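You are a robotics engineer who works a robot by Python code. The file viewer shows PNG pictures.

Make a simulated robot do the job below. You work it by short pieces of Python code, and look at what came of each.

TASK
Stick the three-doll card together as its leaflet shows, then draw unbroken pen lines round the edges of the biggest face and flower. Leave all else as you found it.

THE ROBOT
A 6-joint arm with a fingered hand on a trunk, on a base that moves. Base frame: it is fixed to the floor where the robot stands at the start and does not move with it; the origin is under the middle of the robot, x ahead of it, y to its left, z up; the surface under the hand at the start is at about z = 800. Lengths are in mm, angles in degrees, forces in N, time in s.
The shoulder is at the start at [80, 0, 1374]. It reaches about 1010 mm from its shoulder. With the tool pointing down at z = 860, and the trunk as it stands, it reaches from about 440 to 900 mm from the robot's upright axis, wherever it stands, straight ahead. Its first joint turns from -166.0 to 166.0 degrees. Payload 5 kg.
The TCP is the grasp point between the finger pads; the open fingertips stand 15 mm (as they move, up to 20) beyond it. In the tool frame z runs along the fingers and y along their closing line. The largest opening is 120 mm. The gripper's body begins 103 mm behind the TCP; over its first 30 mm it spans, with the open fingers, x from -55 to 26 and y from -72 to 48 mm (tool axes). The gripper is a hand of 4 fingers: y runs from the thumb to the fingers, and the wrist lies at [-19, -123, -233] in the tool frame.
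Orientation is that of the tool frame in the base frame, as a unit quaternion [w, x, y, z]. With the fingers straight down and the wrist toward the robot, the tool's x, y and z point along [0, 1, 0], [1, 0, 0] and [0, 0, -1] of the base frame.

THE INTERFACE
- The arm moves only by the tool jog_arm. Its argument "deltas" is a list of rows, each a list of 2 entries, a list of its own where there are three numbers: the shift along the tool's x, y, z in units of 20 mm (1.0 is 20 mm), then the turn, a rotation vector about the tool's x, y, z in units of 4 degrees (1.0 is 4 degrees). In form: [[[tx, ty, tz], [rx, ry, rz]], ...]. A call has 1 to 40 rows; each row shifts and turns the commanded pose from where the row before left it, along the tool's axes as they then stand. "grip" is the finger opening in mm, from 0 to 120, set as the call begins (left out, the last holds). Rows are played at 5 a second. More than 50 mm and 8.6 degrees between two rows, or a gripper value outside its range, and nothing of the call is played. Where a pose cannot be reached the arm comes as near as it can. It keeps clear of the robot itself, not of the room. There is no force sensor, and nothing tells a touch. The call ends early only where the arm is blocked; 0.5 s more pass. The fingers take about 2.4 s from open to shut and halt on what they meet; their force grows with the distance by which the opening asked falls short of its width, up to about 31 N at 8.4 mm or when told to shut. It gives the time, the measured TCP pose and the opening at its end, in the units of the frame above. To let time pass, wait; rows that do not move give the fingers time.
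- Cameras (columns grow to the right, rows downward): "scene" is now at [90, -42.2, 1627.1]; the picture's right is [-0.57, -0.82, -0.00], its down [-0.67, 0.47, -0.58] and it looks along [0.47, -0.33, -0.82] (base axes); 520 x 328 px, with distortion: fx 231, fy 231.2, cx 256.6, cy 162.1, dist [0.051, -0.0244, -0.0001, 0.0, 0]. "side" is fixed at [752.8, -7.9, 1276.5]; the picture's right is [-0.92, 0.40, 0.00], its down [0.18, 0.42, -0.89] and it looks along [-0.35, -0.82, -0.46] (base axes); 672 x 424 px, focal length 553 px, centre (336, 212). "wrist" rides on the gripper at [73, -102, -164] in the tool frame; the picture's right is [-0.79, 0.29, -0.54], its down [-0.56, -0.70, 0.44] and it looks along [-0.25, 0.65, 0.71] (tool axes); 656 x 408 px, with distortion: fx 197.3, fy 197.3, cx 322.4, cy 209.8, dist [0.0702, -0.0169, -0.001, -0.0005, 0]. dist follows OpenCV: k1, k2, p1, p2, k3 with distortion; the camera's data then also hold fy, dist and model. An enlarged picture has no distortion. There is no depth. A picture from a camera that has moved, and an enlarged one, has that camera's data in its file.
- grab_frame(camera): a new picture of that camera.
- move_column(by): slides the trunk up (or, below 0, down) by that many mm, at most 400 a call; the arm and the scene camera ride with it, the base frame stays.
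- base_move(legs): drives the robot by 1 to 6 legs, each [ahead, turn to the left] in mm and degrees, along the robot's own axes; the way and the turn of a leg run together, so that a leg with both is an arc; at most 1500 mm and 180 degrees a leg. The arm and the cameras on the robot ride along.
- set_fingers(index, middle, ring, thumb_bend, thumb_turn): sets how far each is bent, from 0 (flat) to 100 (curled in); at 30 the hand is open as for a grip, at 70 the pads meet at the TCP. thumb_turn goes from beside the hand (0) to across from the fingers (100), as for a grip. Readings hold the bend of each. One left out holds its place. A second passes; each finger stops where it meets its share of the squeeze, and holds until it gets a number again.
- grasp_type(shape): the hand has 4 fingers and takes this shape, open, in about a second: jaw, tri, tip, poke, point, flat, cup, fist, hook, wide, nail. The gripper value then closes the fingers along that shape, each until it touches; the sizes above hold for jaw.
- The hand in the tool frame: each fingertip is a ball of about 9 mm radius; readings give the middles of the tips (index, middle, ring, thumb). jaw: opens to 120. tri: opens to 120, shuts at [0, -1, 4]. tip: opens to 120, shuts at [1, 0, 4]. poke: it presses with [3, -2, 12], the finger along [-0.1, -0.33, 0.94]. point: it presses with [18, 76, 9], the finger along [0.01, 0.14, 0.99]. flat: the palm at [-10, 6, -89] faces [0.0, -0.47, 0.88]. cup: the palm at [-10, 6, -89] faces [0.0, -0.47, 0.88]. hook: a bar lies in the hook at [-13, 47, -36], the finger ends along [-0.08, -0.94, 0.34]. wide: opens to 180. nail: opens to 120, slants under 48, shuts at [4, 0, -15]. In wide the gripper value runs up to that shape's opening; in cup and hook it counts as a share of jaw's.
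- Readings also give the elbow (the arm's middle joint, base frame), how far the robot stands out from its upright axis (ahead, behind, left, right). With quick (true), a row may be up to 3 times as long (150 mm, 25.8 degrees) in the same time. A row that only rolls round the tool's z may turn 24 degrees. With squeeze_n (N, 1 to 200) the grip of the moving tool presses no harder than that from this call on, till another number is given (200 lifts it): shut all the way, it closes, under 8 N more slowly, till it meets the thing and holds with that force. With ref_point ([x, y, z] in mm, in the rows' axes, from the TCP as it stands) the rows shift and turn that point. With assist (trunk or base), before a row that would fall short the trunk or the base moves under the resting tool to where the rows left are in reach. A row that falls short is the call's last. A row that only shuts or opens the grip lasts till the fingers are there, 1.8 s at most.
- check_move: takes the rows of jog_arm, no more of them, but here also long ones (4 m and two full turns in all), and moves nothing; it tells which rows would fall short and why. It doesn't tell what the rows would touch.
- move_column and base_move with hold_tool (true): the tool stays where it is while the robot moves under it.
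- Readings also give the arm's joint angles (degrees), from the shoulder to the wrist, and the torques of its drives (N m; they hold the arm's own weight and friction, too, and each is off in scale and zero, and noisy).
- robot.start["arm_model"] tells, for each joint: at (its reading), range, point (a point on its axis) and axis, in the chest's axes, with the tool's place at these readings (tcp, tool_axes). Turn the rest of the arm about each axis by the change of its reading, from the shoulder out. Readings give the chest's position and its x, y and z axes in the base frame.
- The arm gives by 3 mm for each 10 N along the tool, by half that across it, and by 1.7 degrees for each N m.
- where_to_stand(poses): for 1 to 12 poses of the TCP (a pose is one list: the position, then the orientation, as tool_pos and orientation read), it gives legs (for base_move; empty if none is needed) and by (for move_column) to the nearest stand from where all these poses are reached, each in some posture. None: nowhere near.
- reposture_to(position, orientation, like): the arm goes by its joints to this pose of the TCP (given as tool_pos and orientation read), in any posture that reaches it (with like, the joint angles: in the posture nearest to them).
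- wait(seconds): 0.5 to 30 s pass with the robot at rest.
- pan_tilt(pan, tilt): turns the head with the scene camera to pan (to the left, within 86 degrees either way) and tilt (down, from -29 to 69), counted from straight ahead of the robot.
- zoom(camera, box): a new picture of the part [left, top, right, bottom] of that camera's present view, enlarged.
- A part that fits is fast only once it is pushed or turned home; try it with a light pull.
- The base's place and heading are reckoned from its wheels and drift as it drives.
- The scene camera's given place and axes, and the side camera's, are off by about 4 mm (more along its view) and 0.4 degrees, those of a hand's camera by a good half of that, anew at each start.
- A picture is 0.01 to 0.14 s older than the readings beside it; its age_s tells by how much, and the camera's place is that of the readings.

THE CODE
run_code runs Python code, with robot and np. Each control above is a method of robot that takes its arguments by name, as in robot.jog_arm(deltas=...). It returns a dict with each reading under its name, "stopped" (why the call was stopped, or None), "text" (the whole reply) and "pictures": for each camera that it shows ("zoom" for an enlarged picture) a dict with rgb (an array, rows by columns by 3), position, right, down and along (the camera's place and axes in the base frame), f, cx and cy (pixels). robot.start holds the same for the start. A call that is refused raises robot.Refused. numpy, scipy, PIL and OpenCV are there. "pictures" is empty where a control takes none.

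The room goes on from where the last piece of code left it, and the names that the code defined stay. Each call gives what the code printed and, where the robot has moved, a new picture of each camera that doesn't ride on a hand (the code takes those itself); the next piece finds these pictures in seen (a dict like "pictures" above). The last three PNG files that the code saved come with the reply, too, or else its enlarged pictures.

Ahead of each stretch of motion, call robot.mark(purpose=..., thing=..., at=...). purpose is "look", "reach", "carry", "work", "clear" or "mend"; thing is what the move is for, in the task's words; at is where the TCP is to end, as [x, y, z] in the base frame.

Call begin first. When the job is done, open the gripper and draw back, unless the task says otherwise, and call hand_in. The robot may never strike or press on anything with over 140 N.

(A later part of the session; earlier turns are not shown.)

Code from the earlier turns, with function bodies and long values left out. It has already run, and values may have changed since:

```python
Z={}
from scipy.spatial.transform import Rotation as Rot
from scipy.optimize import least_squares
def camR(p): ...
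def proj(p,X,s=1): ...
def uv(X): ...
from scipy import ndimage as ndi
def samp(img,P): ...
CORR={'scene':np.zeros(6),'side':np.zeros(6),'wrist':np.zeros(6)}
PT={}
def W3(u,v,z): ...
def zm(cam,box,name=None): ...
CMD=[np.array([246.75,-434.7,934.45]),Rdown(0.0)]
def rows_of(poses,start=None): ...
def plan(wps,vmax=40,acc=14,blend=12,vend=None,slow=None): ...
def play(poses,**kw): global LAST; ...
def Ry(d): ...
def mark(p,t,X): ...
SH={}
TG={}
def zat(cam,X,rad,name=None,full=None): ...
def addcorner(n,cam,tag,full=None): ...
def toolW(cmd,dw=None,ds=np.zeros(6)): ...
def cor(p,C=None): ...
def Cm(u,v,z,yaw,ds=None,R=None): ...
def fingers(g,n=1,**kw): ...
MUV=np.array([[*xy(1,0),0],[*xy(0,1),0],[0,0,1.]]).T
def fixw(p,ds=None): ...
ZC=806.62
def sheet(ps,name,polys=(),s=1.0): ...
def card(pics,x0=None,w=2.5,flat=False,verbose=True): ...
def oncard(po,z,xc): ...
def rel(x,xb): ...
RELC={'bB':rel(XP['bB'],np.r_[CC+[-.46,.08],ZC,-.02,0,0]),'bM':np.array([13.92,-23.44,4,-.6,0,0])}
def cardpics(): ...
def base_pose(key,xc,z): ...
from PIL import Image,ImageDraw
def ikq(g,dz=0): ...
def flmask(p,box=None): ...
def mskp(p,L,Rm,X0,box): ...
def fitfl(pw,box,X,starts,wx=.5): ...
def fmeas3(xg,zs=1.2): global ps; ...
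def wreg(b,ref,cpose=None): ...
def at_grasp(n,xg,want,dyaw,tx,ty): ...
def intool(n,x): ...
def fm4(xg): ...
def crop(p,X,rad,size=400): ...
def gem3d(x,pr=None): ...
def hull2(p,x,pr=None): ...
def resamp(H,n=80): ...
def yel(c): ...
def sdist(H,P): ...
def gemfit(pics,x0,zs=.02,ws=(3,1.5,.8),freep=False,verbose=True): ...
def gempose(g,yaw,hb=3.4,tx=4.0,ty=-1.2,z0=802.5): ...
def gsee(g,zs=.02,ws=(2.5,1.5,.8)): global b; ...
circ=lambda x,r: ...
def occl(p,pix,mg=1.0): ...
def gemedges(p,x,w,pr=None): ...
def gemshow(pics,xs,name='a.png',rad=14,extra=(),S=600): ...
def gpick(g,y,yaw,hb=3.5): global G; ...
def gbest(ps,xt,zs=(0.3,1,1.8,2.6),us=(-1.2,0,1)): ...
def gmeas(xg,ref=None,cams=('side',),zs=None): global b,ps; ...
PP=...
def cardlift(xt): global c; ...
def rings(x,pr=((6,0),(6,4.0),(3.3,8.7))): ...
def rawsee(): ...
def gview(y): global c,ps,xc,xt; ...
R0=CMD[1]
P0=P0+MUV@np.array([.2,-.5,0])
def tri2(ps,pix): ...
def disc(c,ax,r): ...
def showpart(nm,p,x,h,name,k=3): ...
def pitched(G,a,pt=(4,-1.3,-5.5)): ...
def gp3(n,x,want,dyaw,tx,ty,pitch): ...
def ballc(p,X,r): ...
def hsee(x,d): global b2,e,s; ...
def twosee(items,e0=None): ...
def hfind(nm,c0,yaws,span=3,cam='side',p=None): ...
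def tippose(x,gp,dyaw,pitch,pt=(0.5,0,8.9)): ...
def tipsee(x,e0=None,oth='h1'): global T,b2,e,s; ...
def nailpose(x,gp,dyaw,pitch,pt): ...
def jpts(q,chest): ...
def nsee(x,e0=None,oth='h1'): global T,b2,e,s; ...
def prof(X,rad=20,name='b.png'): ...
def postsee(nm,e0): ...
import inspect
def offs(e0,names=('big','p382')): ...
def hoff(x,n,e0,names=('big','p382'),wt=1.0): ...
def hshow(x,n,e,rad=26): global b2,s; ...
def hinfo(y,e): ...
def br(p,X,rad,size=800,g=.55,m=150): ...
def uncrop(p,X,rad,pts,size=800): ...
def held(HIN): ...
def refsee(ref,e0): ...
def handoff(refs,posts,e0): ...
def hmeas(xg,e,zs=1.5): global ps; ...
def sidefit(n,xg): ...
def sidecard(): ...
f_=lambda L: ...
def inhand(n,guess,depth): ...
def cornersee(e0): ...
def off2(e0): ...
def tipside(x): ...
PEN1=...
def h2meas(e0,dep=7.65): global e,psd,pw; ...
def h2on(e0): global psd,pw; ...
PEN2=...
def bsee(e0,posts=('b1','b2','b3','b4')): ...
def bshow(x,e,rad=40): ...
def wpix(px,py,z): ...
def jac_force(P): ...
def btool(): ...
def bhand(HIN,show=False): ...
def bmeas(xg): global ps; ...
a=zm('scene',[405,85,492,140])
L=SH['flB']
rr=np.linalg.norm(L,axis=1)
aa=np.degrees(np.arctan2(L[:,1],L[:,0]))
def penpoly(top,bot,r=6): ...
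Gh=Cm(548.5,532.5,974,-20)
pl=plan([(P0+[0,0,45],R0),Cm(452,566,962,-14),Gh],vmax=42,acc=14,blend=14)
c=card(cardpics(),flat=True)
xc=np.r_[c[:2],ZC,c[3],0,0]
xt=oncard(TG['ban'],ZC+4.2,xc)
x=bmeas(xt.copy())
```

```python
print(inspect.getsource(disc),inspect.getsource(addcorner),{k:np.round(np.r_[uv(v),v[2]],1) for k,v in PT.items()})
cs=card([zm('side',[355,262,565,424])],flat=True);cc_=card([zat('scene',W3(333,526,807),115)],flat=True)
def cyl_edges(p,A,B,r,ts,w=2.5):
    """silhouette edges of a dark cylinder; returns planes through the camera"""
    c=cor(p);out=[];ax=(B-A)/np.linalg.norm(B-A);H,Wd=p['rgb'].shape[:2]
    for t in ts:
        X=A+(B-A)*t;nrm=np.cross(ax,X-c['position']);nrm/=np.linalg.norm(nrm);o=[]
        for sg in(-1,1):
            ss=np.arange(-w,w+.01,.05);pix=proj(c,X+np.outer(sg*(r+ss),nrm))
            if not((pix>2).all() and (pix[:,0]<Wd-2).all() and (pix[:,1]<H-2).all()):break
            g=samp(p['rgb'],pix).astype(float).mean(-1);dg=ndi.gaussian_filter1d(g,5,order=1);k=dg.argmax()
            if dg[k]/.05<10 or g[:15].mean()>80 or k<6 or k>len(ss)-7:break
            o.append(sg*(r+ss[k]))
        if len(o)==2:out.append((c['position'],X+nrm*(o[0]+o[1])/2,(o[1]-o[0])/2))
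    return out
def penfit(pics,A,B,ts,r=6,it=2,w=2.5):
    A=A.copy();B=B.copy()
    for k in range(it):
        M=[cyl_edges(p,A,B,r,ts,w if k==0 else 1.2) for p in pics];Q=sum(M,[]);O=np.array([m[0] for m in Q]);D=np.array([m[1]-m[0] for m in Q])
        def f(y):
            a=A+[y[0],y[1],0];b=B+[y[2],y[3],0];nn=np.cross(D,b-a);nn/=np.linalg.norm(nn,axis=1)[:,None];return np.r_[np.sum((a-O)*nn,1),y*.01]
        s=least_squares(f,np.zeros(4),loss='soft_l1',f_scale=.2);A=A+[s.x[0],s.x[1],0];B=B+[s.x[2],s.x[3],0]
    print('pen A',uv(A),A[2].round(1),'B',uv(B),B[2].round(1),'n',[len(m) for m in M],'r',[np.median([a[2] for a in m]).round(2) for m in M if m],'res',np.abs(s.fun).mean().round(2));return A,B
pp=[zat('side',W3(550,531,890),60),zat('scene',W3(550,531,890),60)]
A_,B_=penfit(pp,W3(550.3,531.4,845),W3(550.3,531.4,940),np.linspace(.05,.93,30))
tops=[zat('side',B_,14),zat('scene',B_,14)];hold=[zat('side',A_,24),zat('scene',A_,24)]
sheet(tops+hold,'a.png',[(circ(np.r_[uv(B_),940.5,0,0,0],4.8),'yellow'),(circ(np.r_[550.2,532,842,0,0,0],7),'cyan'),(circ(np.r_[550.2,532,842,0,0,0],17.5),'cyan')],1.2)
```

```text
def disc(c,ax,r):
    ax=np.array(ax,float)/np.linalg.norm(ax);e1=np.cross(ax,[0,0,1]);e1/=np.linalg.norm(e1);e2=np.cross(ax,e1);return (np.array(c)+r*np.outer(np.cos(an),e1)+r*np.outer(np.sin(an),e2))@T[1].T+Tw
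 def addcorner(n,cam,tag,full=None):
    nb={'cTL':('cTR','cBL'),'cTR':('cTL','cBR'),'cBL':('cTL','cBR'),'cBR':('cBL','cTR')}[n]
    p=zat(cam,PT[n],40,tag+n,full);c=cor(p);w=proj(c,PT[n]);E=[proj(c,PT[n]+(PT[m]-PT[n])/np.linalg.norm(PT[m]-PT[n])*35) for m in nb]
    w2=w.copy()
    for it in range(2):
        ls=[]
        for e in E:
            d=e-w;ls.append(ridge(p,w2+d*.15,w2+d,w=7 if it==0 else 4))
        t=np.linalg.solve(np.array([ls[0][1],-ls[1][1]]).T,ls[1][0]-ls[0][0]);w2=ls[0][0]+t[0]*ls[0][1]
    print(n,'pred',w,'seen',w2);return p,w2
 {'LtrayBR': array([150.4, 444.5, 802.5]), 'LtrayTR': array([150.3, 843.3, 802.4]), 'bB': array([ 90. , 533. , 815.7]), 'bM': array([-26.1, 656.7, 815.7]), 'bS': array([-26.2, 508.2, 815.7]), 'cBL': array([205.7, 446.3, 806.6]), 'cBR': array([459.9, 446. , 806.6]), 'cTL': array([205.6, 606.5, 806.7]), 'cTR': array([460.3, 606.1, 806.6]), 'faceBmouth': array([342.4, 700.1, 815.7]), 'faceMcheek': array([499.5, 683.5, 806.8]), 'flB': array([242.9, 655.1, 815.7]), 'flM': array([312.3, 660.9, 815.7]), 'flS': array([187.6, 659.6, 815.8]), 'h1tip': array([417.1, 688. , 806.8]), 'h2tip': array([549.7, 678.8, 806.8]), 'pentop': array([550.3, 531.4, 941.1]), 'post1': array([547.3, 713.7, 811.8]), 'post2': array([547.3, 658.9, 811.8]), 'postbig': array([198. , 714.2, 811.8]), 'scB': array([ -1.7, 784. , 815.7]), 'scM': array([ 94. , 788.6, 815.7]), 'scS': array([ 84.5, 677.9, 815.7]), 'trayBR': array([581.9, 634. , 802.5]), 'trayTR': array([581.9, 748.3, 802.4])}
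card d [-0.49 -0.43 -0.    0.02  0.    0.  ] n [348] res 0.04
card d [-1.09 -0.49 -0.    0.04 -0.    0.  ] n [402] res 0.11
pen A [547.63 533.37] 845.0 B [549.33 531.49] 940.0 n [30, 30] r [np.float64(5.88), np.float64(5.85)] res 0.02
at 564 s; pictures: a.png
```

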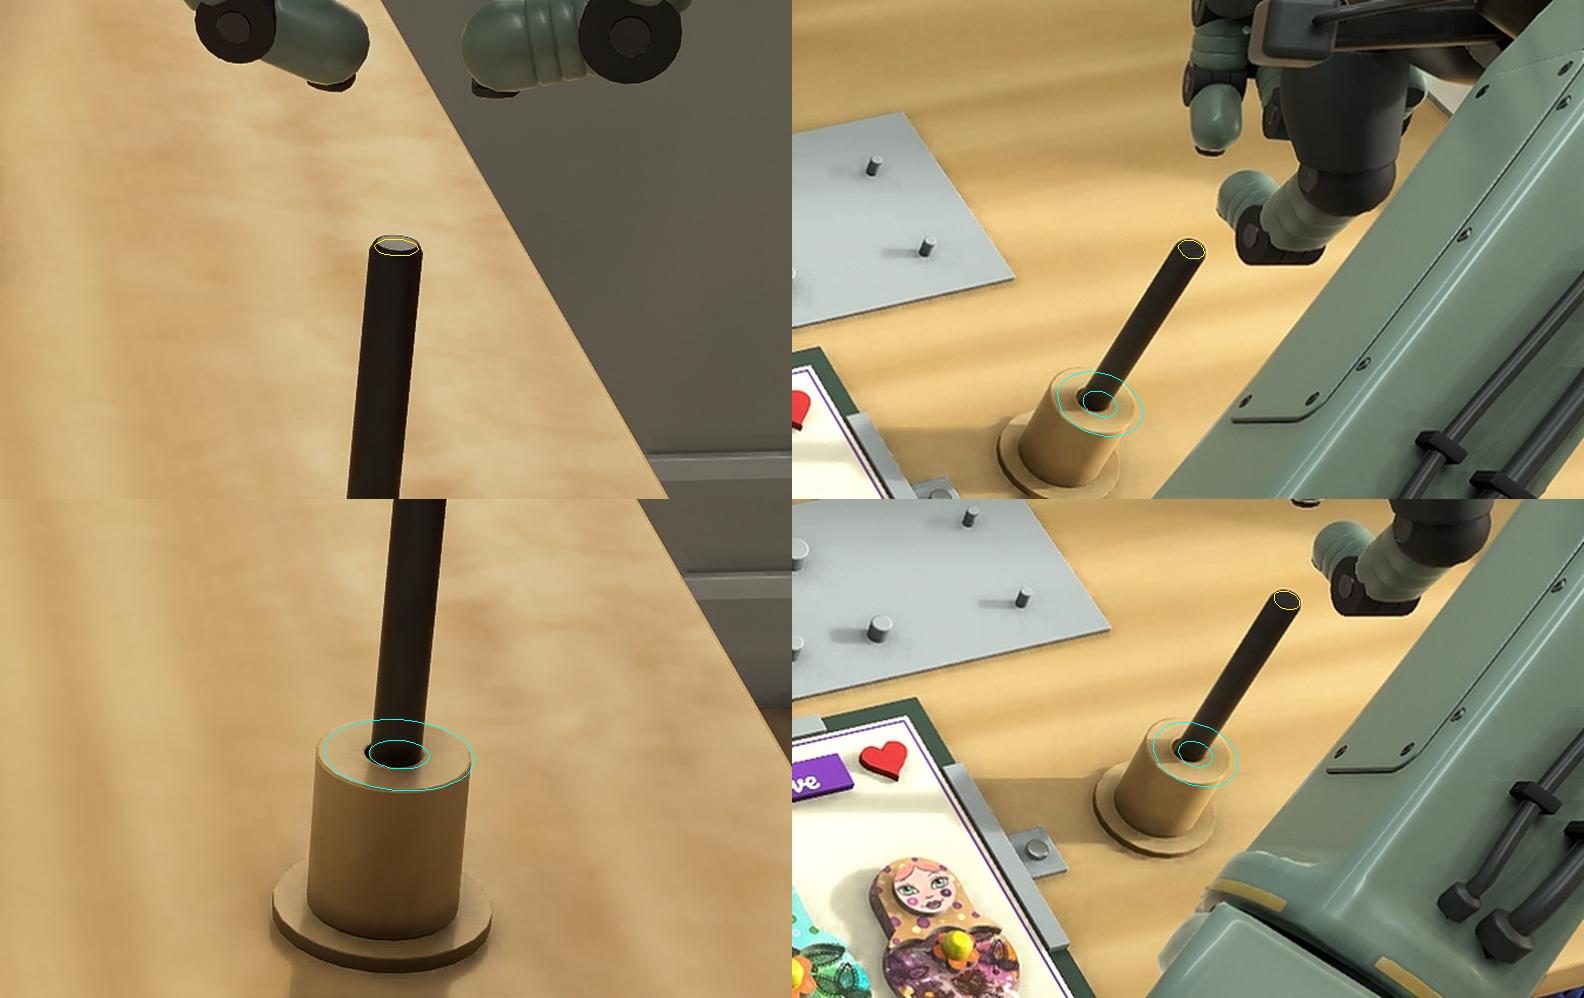

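```python
CORR['scene']=CORR['scene']+np.r_[MUV@[.6,.06,0],0,0,0]
PA,PB=penfit(pp,A_,B_,np.linspace(.05,.93,30))
def rimfit(pics,y0,w=1.6):
    y=np.array(y0,float);an_=np.linspace(0,2*np.pi,72,endpoint=False);N=np.c_[np.cos(an_),np.sin(an_)]
    for ww in(w,1.0,.7):
        M=[]
        for p in pics:
            ts=np.arange(-ww-.5,ww+.51,.05);L=y[:2]+(y[3]+ts)[None,:,None]*N[:,None];X=W3(L[...,0],L[...,1],y[2]);g=samp(p['rgb'],proj(cor(p),X)).astype(float).mean(-1)
            dg=ndi.gaussian_filter1d(g,6,axis=1,order=1);dg[:,np.abs(ts)>ww]=0;k=dg.argmax(1);ok=(dg.max(1)/.05>18)&(np.abs(ts[k])<ww-.06)
            o=uv(cor(p)['position'])-y[:2];o/=np.linalg.norm(o);ok&=(N@o>-.25)
            M.append((cor(p),proj(cor(p),X[np.arange(72),k][ok])))
        def f(q):
            r=[]
            for c,wp in M:
                D=np.c_[(wp[:,0]-c['cx'])/c['f'],(wp[:,1]-c['cy'])/c['f'],np.ones(len(wp))]@camR(c);Q=uv(c['position']+D*((q[2]-c['position'][2])/D[:,2:3]));r.append(np.linalg.norm(Q-q[:2],axis=1)-q[3])
            return np.concatenate(r)
        s=least_squares(f,y,loss='soft_l1',f_scale=.2);y=s.x
    print('hole',y,[len(m[1]) for m in M],np.abs(s.fun).mean().round(2));return y
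HOLE=rimfit(hold,[547.8,533.8,843.5,7.2])
REFP={'side_f':zat('side',W3(259.5,543,818.6),24),'side_fl':zat('side',W3(261,498.5,814.6),24),'scene':zat('scene',W3(260,520,816),50),'card':cardpics(),'xc':cs.copy(),'hold':hold}
r=robot.grasp_type(shape='tri');LAST=r;print(r['fingertips'],r['bend'],r['finger_gap'],r['stopped'])
T=toolW(CMD);ps=[zat('side',T[0]+[0,0,30],90),fixw(zat('wrist',T[0]-[0,0,10],80))]
sheet(ps+hold,'a.png',[(circ(np.r_[HOLE[:3],0,0,0],HOLE[3]),'cyan')],1.2)
```

```text
pen A [547.08 533.49] 845.0 B [548.8  531.62] 940.0 n [30, 30] r [np.float64(5.88), np.float64(5.85)] res 0.02
hole [546.93 534.18 844.06   6.75] [42, 42] 0.11
[[10.7, 67.2, 5.1], [-11.8, 61.5, 5.3], [-33.2, -8.0, -65.4], [1.2, -68.0, 3.0]] [31.0, 35.0, 95.0, 26.0, 97.0] 113.6 None
at 565 s; pictures: scene, side, a.png
```

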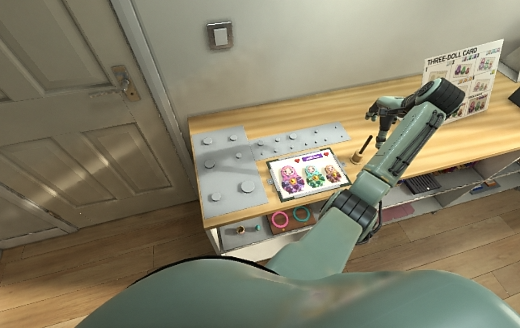

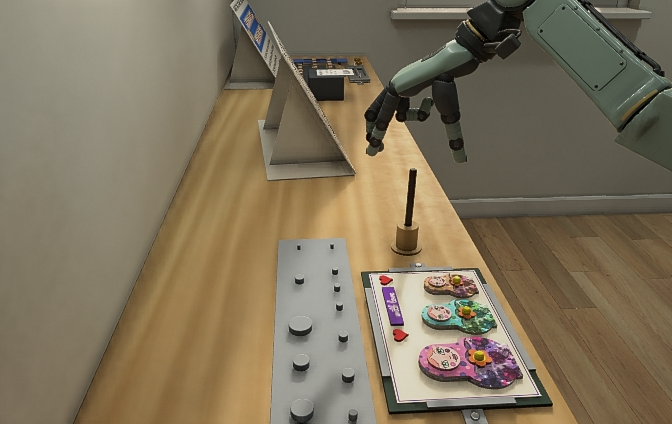

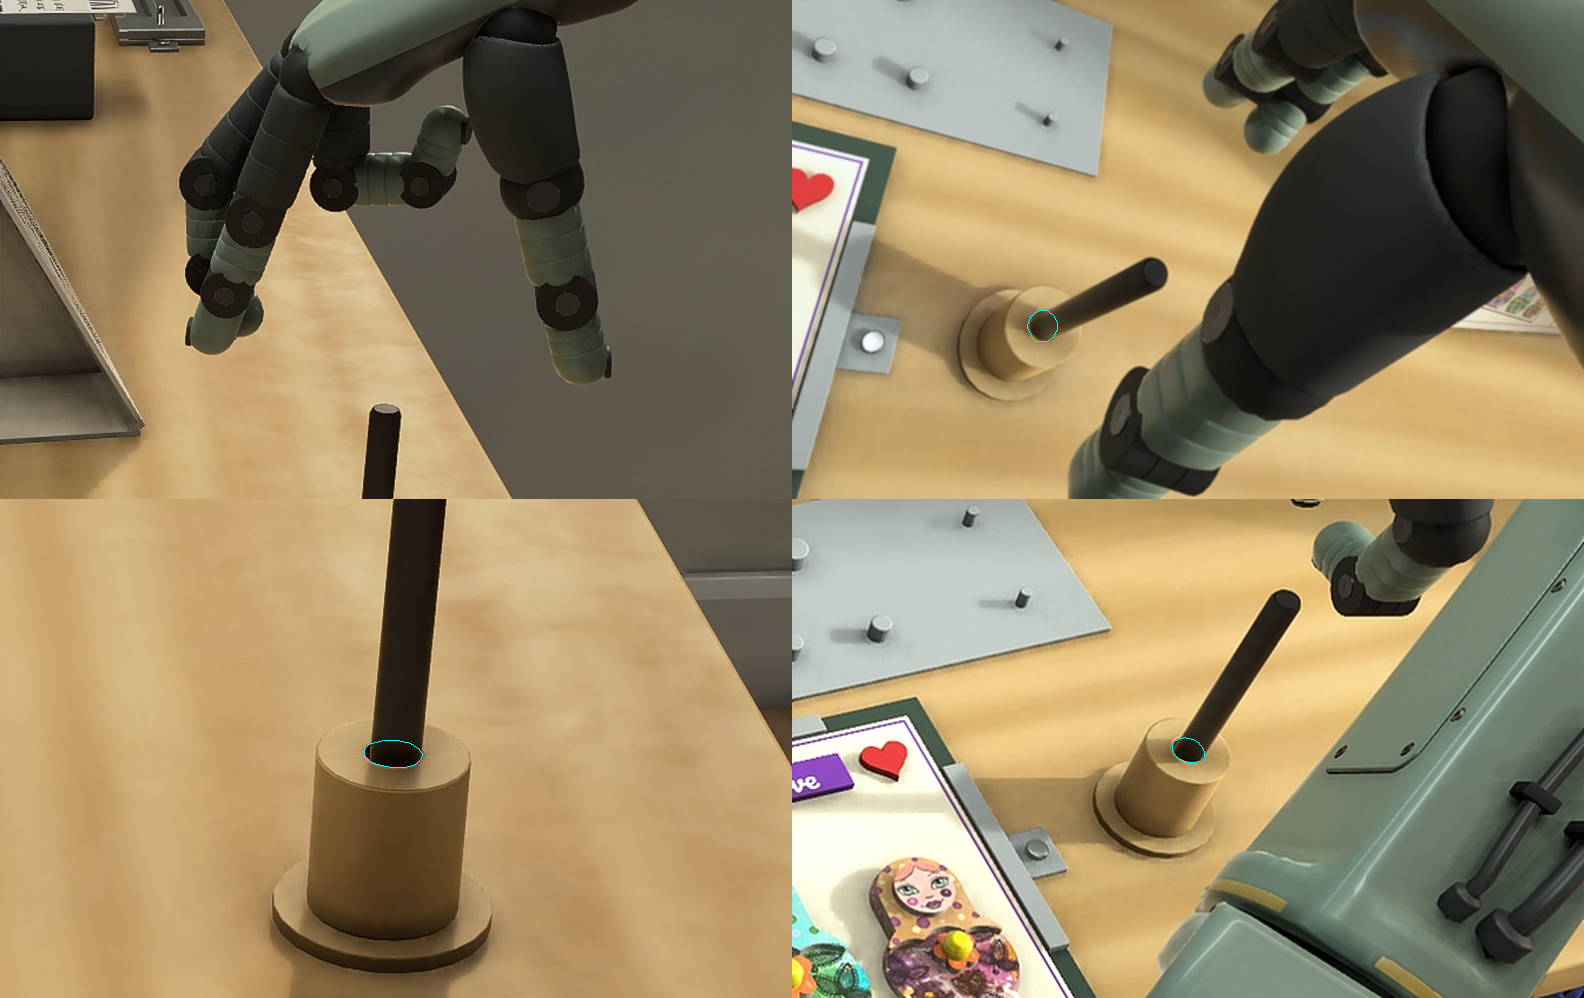

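```python
pc=zat('scene',W3(333,526,807),115);cc_=card([pc],flat=True)
if abs(cc_[0]-cs[0])>.8:
    CORR['scene']=CORR['scene']-2*np.r_[MUV@[.6,.06,0],0,0,0];cc_=card([pc],flat=True)
PA,PB=penfit(pp,A_,B_,np.linspace(.05,.93,30));HOLE=rimfit(hold,HOLE)
assert abs(cc_[0]-cs[0])<.35
Xg=PA+(PB-PA)*(860-PA[2])/(PB[2]-PA[2]);Rg=Ry(-20);Xt=Xg-Rg@np.array([-.3,1.5,4]);G=Cm(*uv(Xt),Xt[2]-.5,-20);print(uv(G[0]),G[0][2])
mark('reach','pen',G[0])
pl=plan([(G[0]+[0,0,70],G[1]),G],vmax=20,acc=7,blend=10,slow=(8,4));pl.append(pl[-1])
c=robot.check_move(deltas=rows_of(pl));assert 'every row is in reach' in c['text'],c['text']
r=play(pl,grip=26,squeeze_n=15);print(r['fingertips'],r['joint torques'])
T=toolW(CMD);ps=[zat('side',T[0]+[0,0,25],70),fixw(zat('wrist',T[0]-[0,0,10],40)),zat('scene',T[0]+[0,0,20],70),zat('side',T[0]-[0,0,5],24)];tp=np.array(r['fingertips'])
sheet(ps,'a.png',[(circ(np.r_[HOLE[:3],0,0,0],HOLE[3]),'cyan')]+[(ballc(ps[0],T[0]+T[1]@tp[i],9),'yellow') for i in(0,1,3)],1.2)
```

```text
card d [-0.78  0.08 -0.    0.04 -0.    0.  ] n [402] res 0.09
pen A [547.08 533.49] 845.0 B [548.8  531.62] 940.0 n [30, 30] r [np.float64(5.88), np.float64(5.85)] res 0.02
hole [546.93 534.18 844.06   6.74] [42, 42] 0.11
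[547.58 531.34] 865.4789882791523
t 567.7 stop None uvz [548.13 533.02] 865.0 yaw -19.62 err uvz [0.55 1.68] -0.48 rot [-0.24  0.18  0.25] gap 26.1 tips [11.2, 22.5, 5.2] [-0.3, -22.5, 4.5] chest 1309.5 j6 -76.8
[[11.2, 22.5, 5.2], [-11.5, 20.9, 4.5], [-33.4, -8.2, -65.4], [-0.3, -22.5, 4.5]] [0.3, 36.99, -0.09, 10.59, 1.39, 0.7, 0.03]
at 568 s; pictures: scene, side, a.png
```

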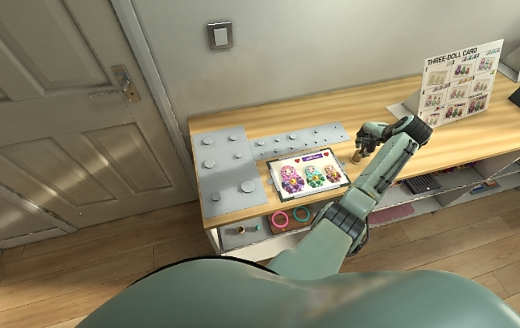

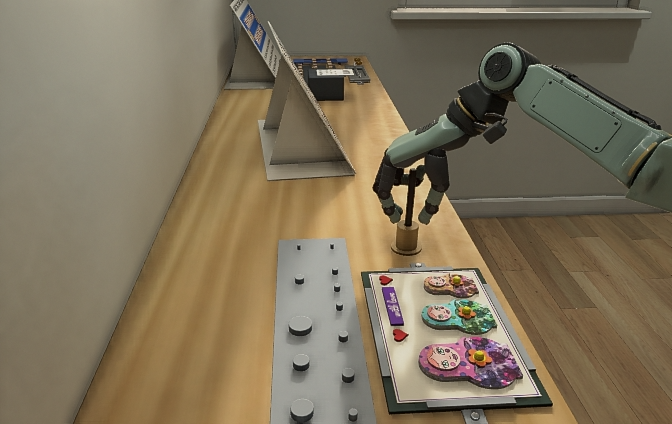

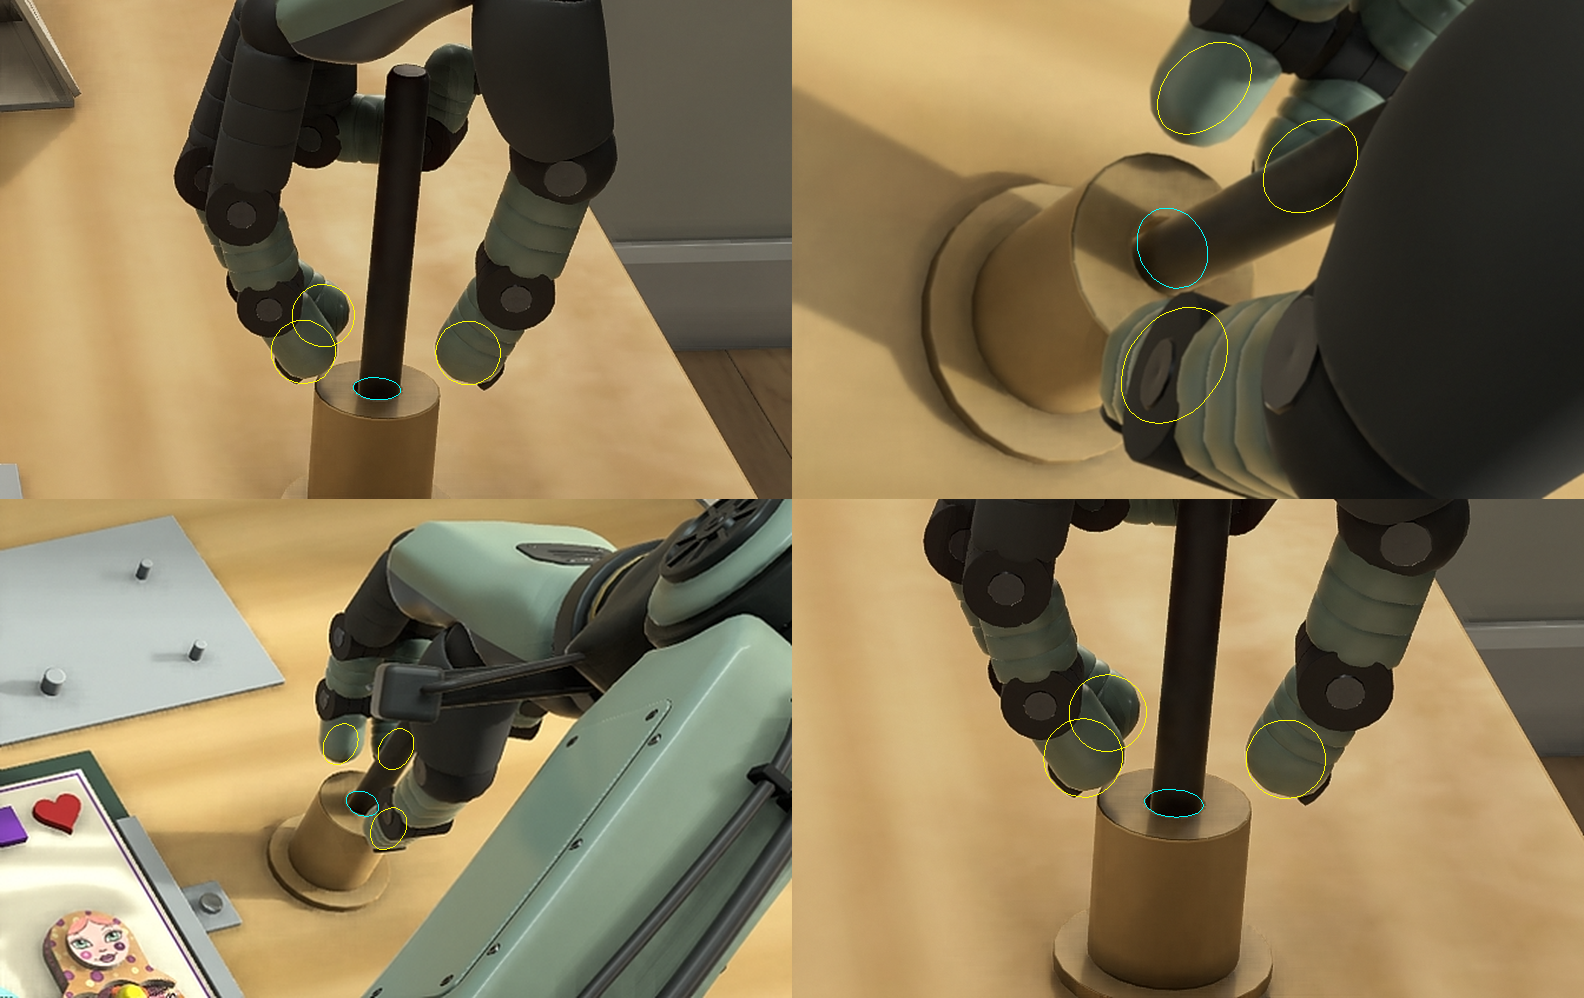

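```python
CORR['scene']=CORR['scene']-np.r_[MUV@[.6,.06,0],0,0,0]+np.r_[camR(pc)@(MUV@[.6,.06,0]),0,0,0];cc_=card([pc],flat=True)
PA,PB=penfit(pp,A_,B_,np.linspace(.05,.93,30));HOLE=rimfit(hold,HOLE)
def ballfit(p,X,r=9.,w=2.0,sel=None):
    """apparent shift of a fingertip ball against the bright table"""
    c=cor(p);d=X-c['position'];d/=np.linalg.norm(d);e1=np.cross(d,[0,0,1]);e1/=np.linalg.norm(e1);e2=np.cross(d,e1)
    a=np.radians(sel);N=np.c_[np.cos(a),np.sin(a)];ts=np.arange(-w,w+.01,.05);P=X+(r+ts)[None,:,None]*(np.outer(N[:,0],e1)+np.outer(N[:,1],e2))[:,None]
    g=samp(p['rgb'],proj(c,P)).astype(float)[...,0];dg=ndi.gaussian_filter1d(g,5,axis=1,order=1);o=ts[dg.argmax(1)];return np.c_[sel,o].round(2).tolist()
pw=fixw(zat('wrist',W3(*HOLE[:3]),22));X=W3(*HOLE[:3]);d=MUV.T@(X-cor(pw)['position']);d/=-d[2]
def holew(p,y):
    an_=np.linspace(0,2*np.pi,72,endpoint=False);N=np.c_[np.cos(an_),np.sin(an_)];y=y.copy()
    for ww in(2,1.,.7):
        ts=np.arange(-ww-.5,ww+.51,.05);L=y[:2]+(y[3]+ts)[None,:,None]*N[:,None];g=samp(p['rgb'],proj(cor(p),W3(L[...,0],L[...,1],y[2]))).astype(float).mean(-1)
        dg=ndi.gaussian_filter1d(g,6,axis=1,order=1);dg[:,np.abs(ts)>ww]=0;k=dg.argmax(1);o=uv(cor(p)['position'])-y[:2];o/=np.linalg.norm(o);ok=(dg.max(1)/.05>12)&(N@o>-.1)
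        Q=L[np.arange(72),k][ok];s=least_squares(lambda q:np.linalg.norm(Q-q,axis=1)-y[3],y[:2],loss='cauchy',f_scale=.2);y[:2]=s.x
    return y
hw=holew(pw,HOLE);print('hole apparent',hw-HOLE,'ray',d)
Xg=PA+(PB-PA)*(861-PA[2])/(PB[2]-PA[2]);T=toolW(CMD);print('pen in tool, no offset',T[1].T@(Xg-T[0]),'wrist offset',T[1].T@(Xg+MUV@np.r_[hw[:2]-HOLE[:2],0]-T[0]))
print(ballfit(ps[3],T[0]+T[1]@tp[3],sel=np.array([-200,-180,-160,-140,-120,-100,60,80,100,120,140])))
sheet([pw],'a.png',[(circ(np.r_[hw[:3],0,0,0],hw[3]),'cyan')],1.2)
```

```text
card d [-0.3  -0.54 -0.01  0.04 -0.    0.  ] n [402] res 0.12
pen A [548.02 533.27] 845.0 B [549.71 531.4 ] 940.0 n [30, 30] r [np.float64(5.88), np.float64(5.84)] res 0.02
hole [547.74 533.92 843.61   6.79] [42, 42] 0.08
hole apparent [-1.16 -1.15  0.    0.  ] ray [ 0.57  0.41 -1.  ]
pen in tool, no offset [-1.28  1.61  2.5 ] wrist offset [-0.58  0.13  2.5 ]
[[-200.0, -0.25], [-180.0, 0.05], [-160.0, 0.5], [-140.0, 1.3], [-120.0, 1.55], [-100.0, -0.65], [60.0, -0.3], [80.0, -0.3], [100.0, -0.8], [120.0, -0.7], [140.0, -0.65]]
at 568 s; pictures: a.png
```

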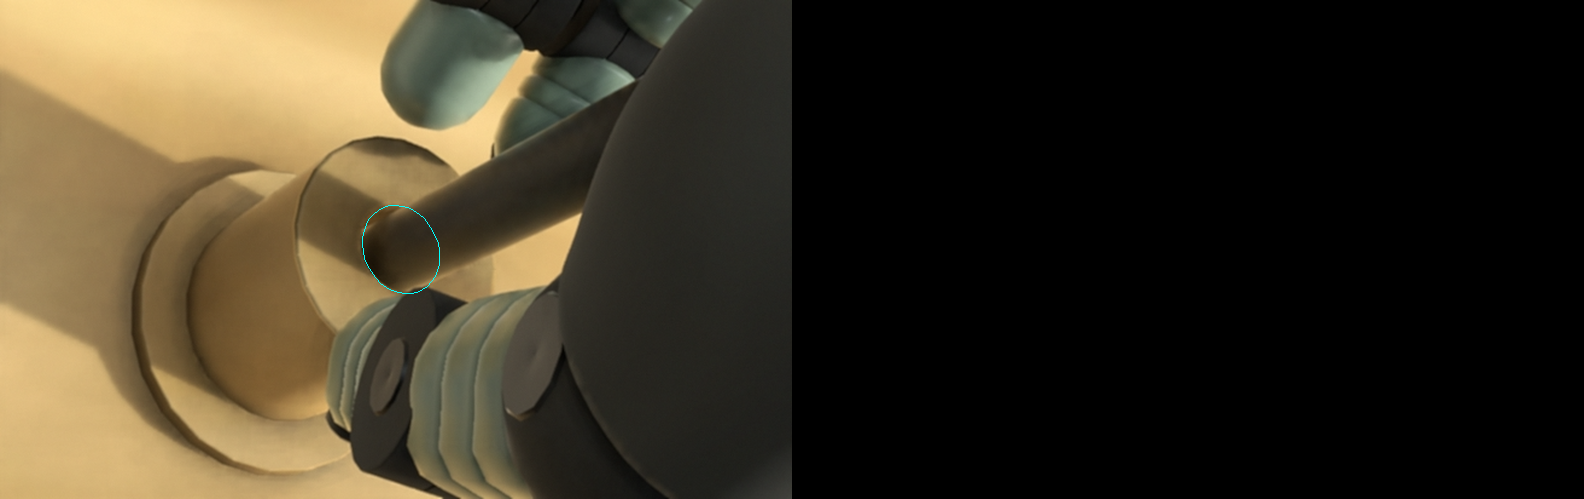

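```python
r=fingers(0,1,squeeze_n=16);r=fingers(0,2);print(r['fingertips'],r['bend'],r['joint torques'])
T=toolW(CMD);ps=[zat('side',T[0]+[0,0,25],70),fixw(zat('wrist',T[0]-[0,0,10],40)),zat('scene',T[0]+[0,0,20],70),zat('side',T[0]-[0,0,5],24)];tp=np.array(r['fingertips'])
sheet(ps,'a.png',[(circ(np.r_[HOLE[:3],0,0,0],HOLE[3]),'cyan'),(circ(np.r_[uv(PB),941,0,0,0],4.5),'yellow')],1.2)
```

```text
t 569.6 stop None uvz [548.1  533.12] 865.1 yaw -19.62 err uvz [0.52 1.78] -0.38 rot [-0.24  0.18  0.25] gap 0.5 tips [10.7, 8.0, 5.3] [1.0, -9.5, 2.9] chest 1309.5 j6 -76.8
t 570.3 stop None uvz [548.01 533.08] 865.2 yaw -19.62 err uvz [0.42 1.75] -0.28 rot [-0.29  0.02  0.25] gap 0.4 tips [10.7, 8.0, 5.3] [1.0, -9.5, 2.9] chest 1309.5 j6 -76.9
[[10.7, 8.0, 5.3], [-12.3, 10.0, 4.4], [-33.7, -5.6, -77.8], [1.0, -9.5, 2.9]] [69.0, 70.0, 100.0, 70.0, 100.0] [0.49, 37.01, -0.2, 11.1, 1.28, 0.72, -0.06]
at 570 s; pictures: scene, side, a.png
```

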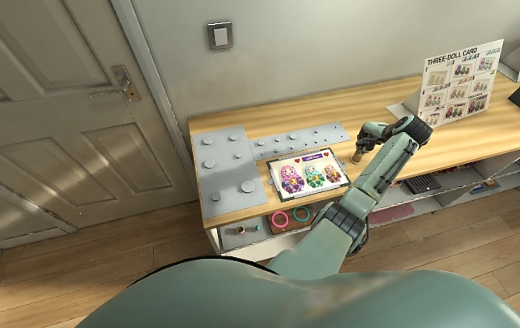

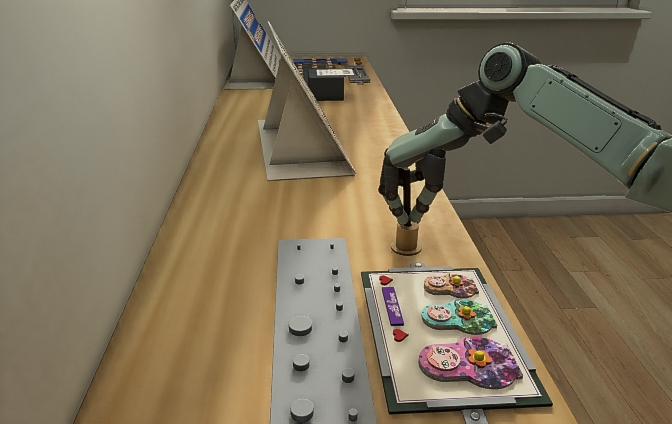

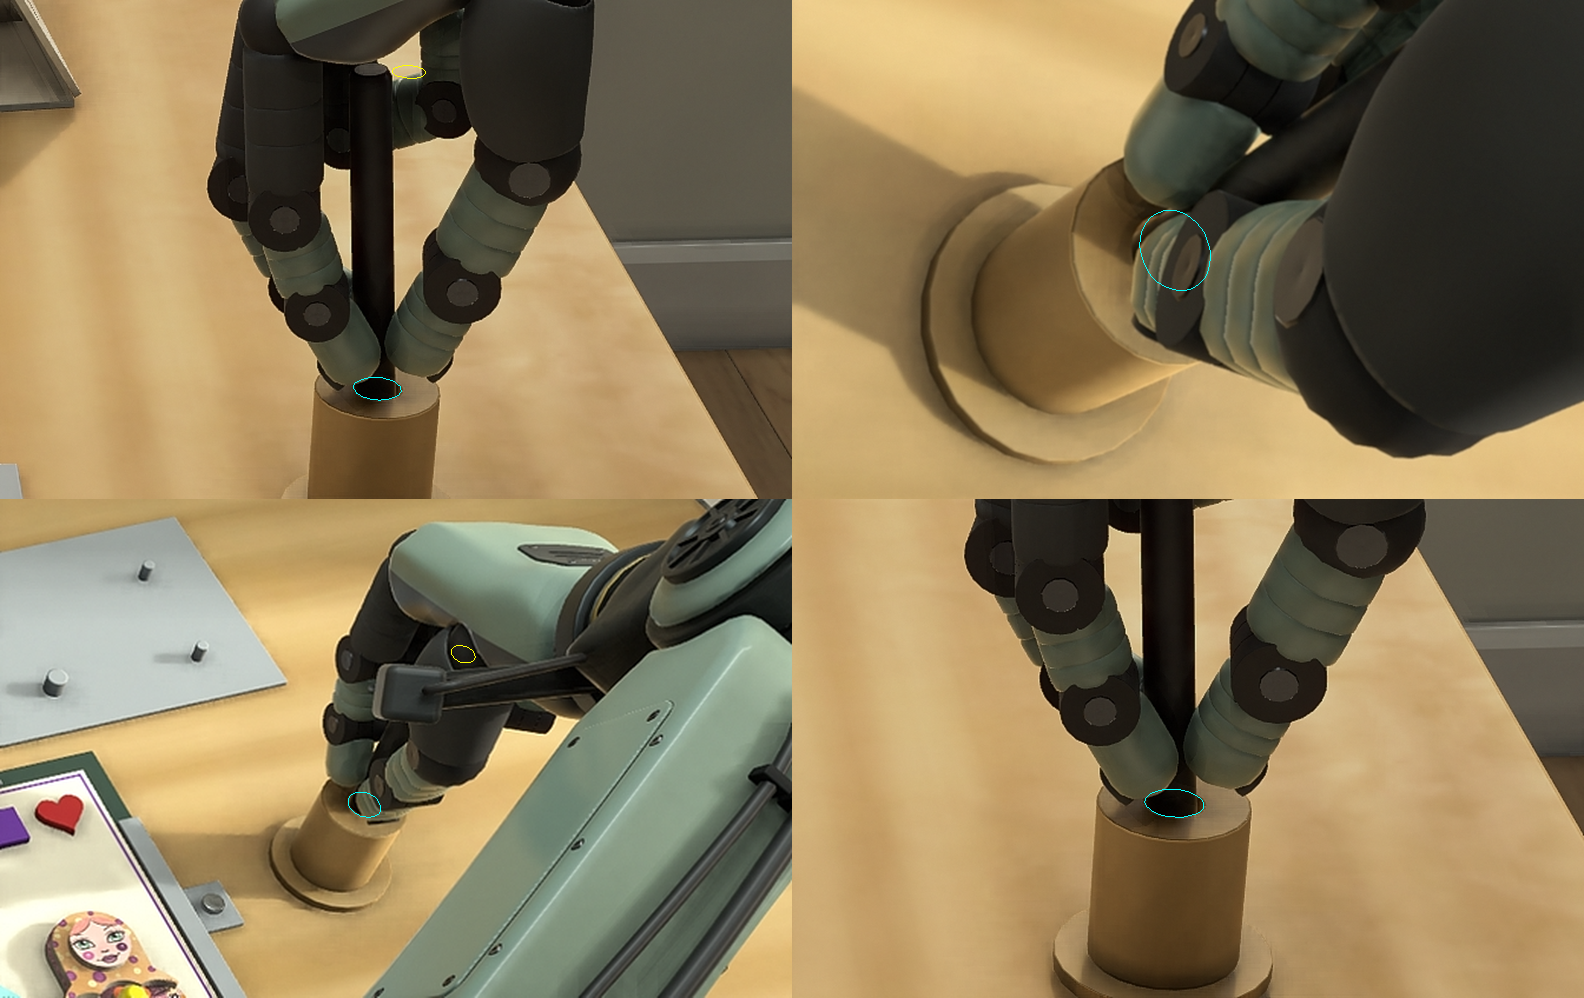

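```python
def pentop(Xg,z=None):
    p=zat('side',Xg,14);c=cor(p);w=proj(c,Xg);im=p['rgb'].astype(float).mean(-1);x0,y0=int(w[0]),int(w[1]);sub=im[y0-25:y0+25,x0-35:x0+35]
    return p,w,sub
Xg=W3(553,541,941);p=zat('side',Xg,14);Image.fromarray(br(p,Xg,20,800)).save('a.png')
A2,B2=penfit([zat('side',W3(549,537,905),45)],W3(548.2,534.5,860),W3(551,541,940),np.linspace(.35,.75,20))
print((B2-A2)/80,uv(B2-A2))
```

```text
pen A [547.94 536.17] 860.0 B [550.08 541.75] 940.0 n [20] r [np.float64(5.88)] res 0.04
[ 0.06 -0.05  1.  ] [2.14 5.58]
at 570 s; pictures: a.png
```

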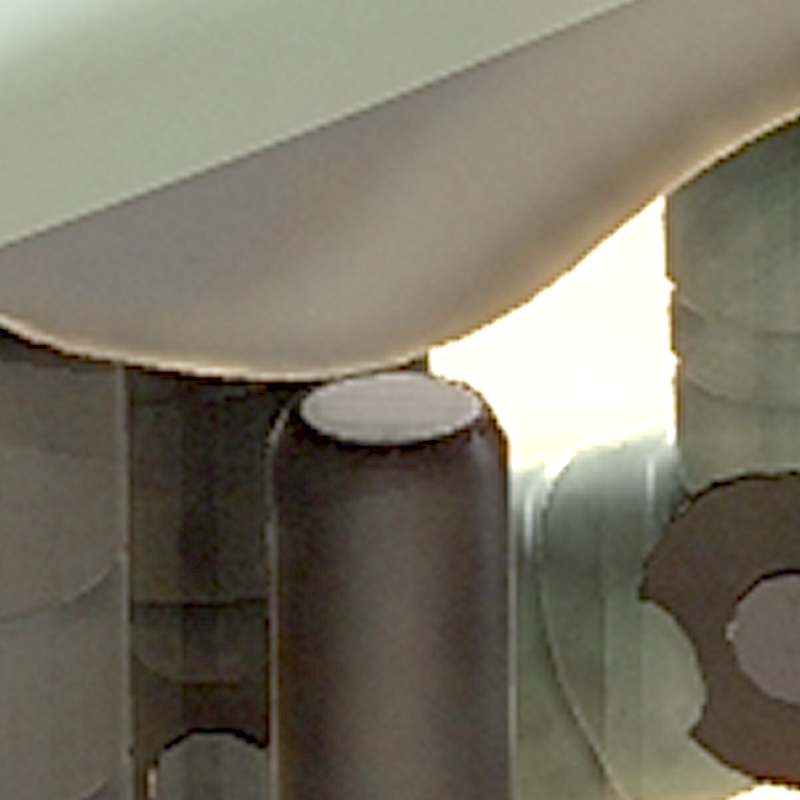

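```python
Hp=W3(548.2,535.0,843.6);ax=MUV@np.array([.041,.068,1]);ax/=np.linalg.norm(ax)
rvv=np.cross(ax,[0,0,1]);rvv*=np.arcsin(np.linalg.norm(rvv))/np.linalg.norm(rvv)
C_=[CMD[0].copy(),CMD[1].copy()];Hc=W3(*HOLE[:3])
def penup(f,h):
    Rm=Rot.from_rotvec(rvv*f).as_matrix();return (Hp+(Hc-Hp)*f+Rm@(C_[0]-Hp)+[0,0,h],Rm@C_[1])
mark('carry','pen',penup(1,55)[0])
r=play([penup(.3,.5),penup(.7,2),penup(1,5),penup(1,10),penup(1,14),penup(1,14)]);print(r['fingertips'],r['joint torques'])
T=toolW(CMD);ps=[zat('side',T[0]+[0,0,10],80),zat('side',W3(548,534,830),30)]
sheet(ps,'a.png',[(circ(np.r_[HOLE[:3],0,0,0],HOLE[3]),'cyan'),(np.array([Hc,Hc+[0,0,110]]),'yellow')],1.2)
```

```text
t 571.8 stop None uvz [546.36 529.01] 877.4 yaw -19.52 err uvz [0.12 0.23] -1.74 rot [-0.29  0.13  0.3 ] gap 0.4 tips [11.8, 9.8, 4.8] [1.0, -9.5, 2.9] chest 1309.5 j6 -76.1
[[11.8, 9.8, 4.8], [-12.1, 10.4, 4.8], [-32.2, -4.5, -78.0], [1.0, -9.5, 2.9]] [0.75, 36.69, 0.1, 10.21, 1.39, 0.67, 0.02]
at 572 s; pictures: scene, side, a.png
```

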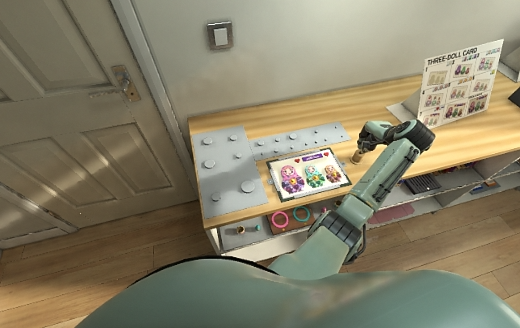

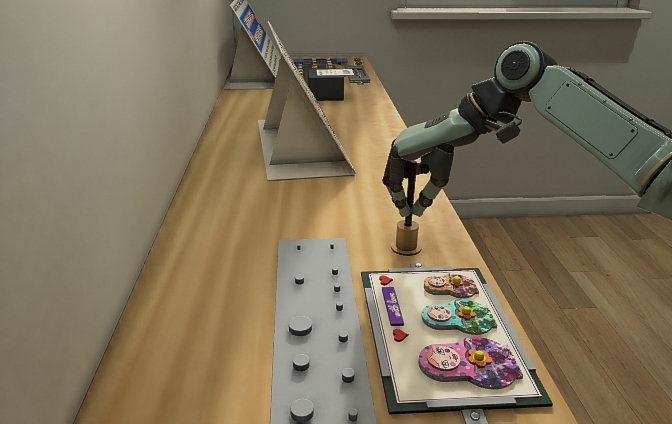

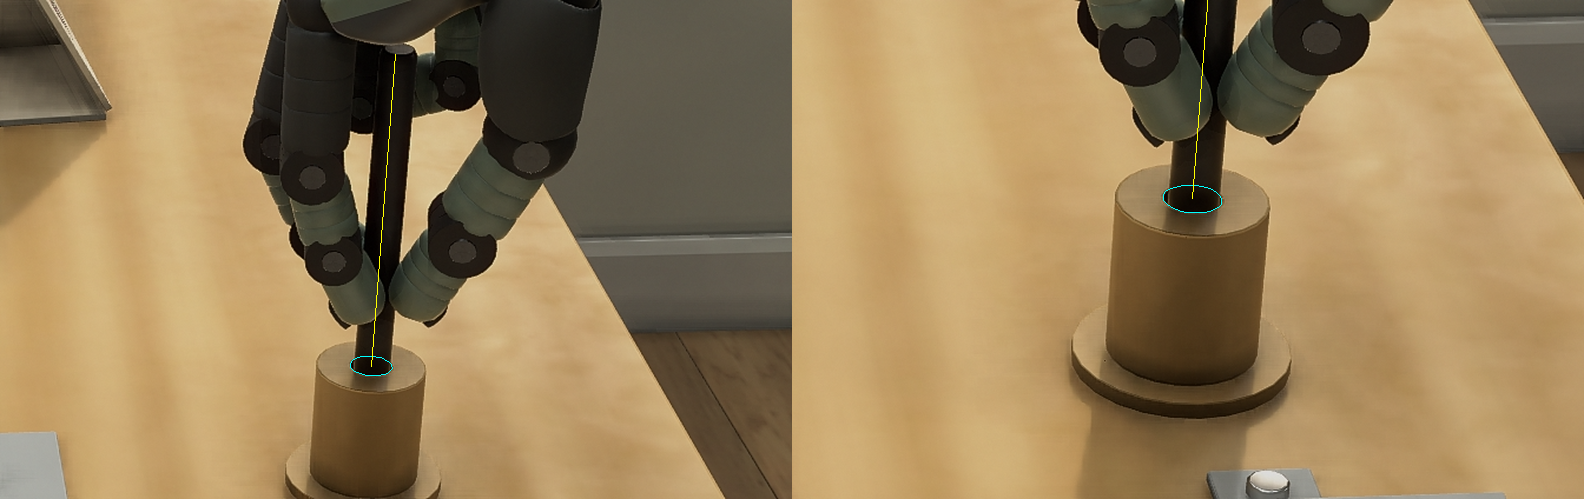

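```python
Rp=CMD[1].copy();PENOUT=(penup(1,0)[0]+MUV@[0,.8,0],Rp)
xf=base_pose('fB',cs,ZC+RELC['fB'][2]);print(xf)
A=PENOUT[0]+[0,0,58];B=PENOUT[0]+W3(xf[0]-17.5,xf[1],0)-W3(*HOLE[:2],0)+[0,0,52];E=B-[0,0,20]
mark('carry','pen',E)
pl=plan([(A,Rp),(B,Rp),(E,Rp)],vmax=40,acc=10,vend=(38,9),blend=7,slow=(6,4));pl.append(pl[-1])
print([np.r_[uv(p[0]),p[0][2]].round(0).tolist() for p in pl][:12])
c=robot.check_move(deltas=rows_of(pl));assert 'every row is in reach' in c['text'],c['text']
r=play(pl);print(r['fingertips'],r['joint torques'])
T=toolW(CMD);Xt=T[0]-[0,0,58]
ps=[zat('side',Xt+[0,0,25],60),zat('side',Xt,16),fixw(zat('wrist',Xt,26)),zat('scene',Xt,40)];sheet(ps,'a.png',[],1.3)
```

```text
[259.32 543.14 818.62  -0.3    0.     0.  ]
[[546.0, 529.0, 884.0], [546.0, 529.0, 893.0], [546.0, 529.0, 901.0], [546.0, 529.0, 910.0], [546.0, 530.0, 918.0], [533.0, 530.0, 923.0], [510.0, 531.0, 922.0], [478.0, 532.0, 922.0], [440.0, 533.0, 921.0], [402.0, 534.0, 920.0], [365.0, 535.0, 920.0], [327.0, 536.0, 919.0]]
t 575.8 stop None uvz [242.6  538.97] 895.1 yaw -19.51 err uvz [2.28 0.17] -2.04 rot [-0.4   0.08  0.3 ] gap 0.0 tips [11.9, 9.8, 4.0] [0.8, -7.6, 2.2] chest 1309.5 j6 -91.3
[[11.9, 9.8, 4.0], [-12.1, 10.4, 4.8], [-32.2, -4.5, -78.0], [0.8, -7.6, 2.2]] [0.59, 20.03, -0.16, 9.62, 0.61, 0.94, 0.16]
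at 576 s; pictures: scene, side, a.png
```

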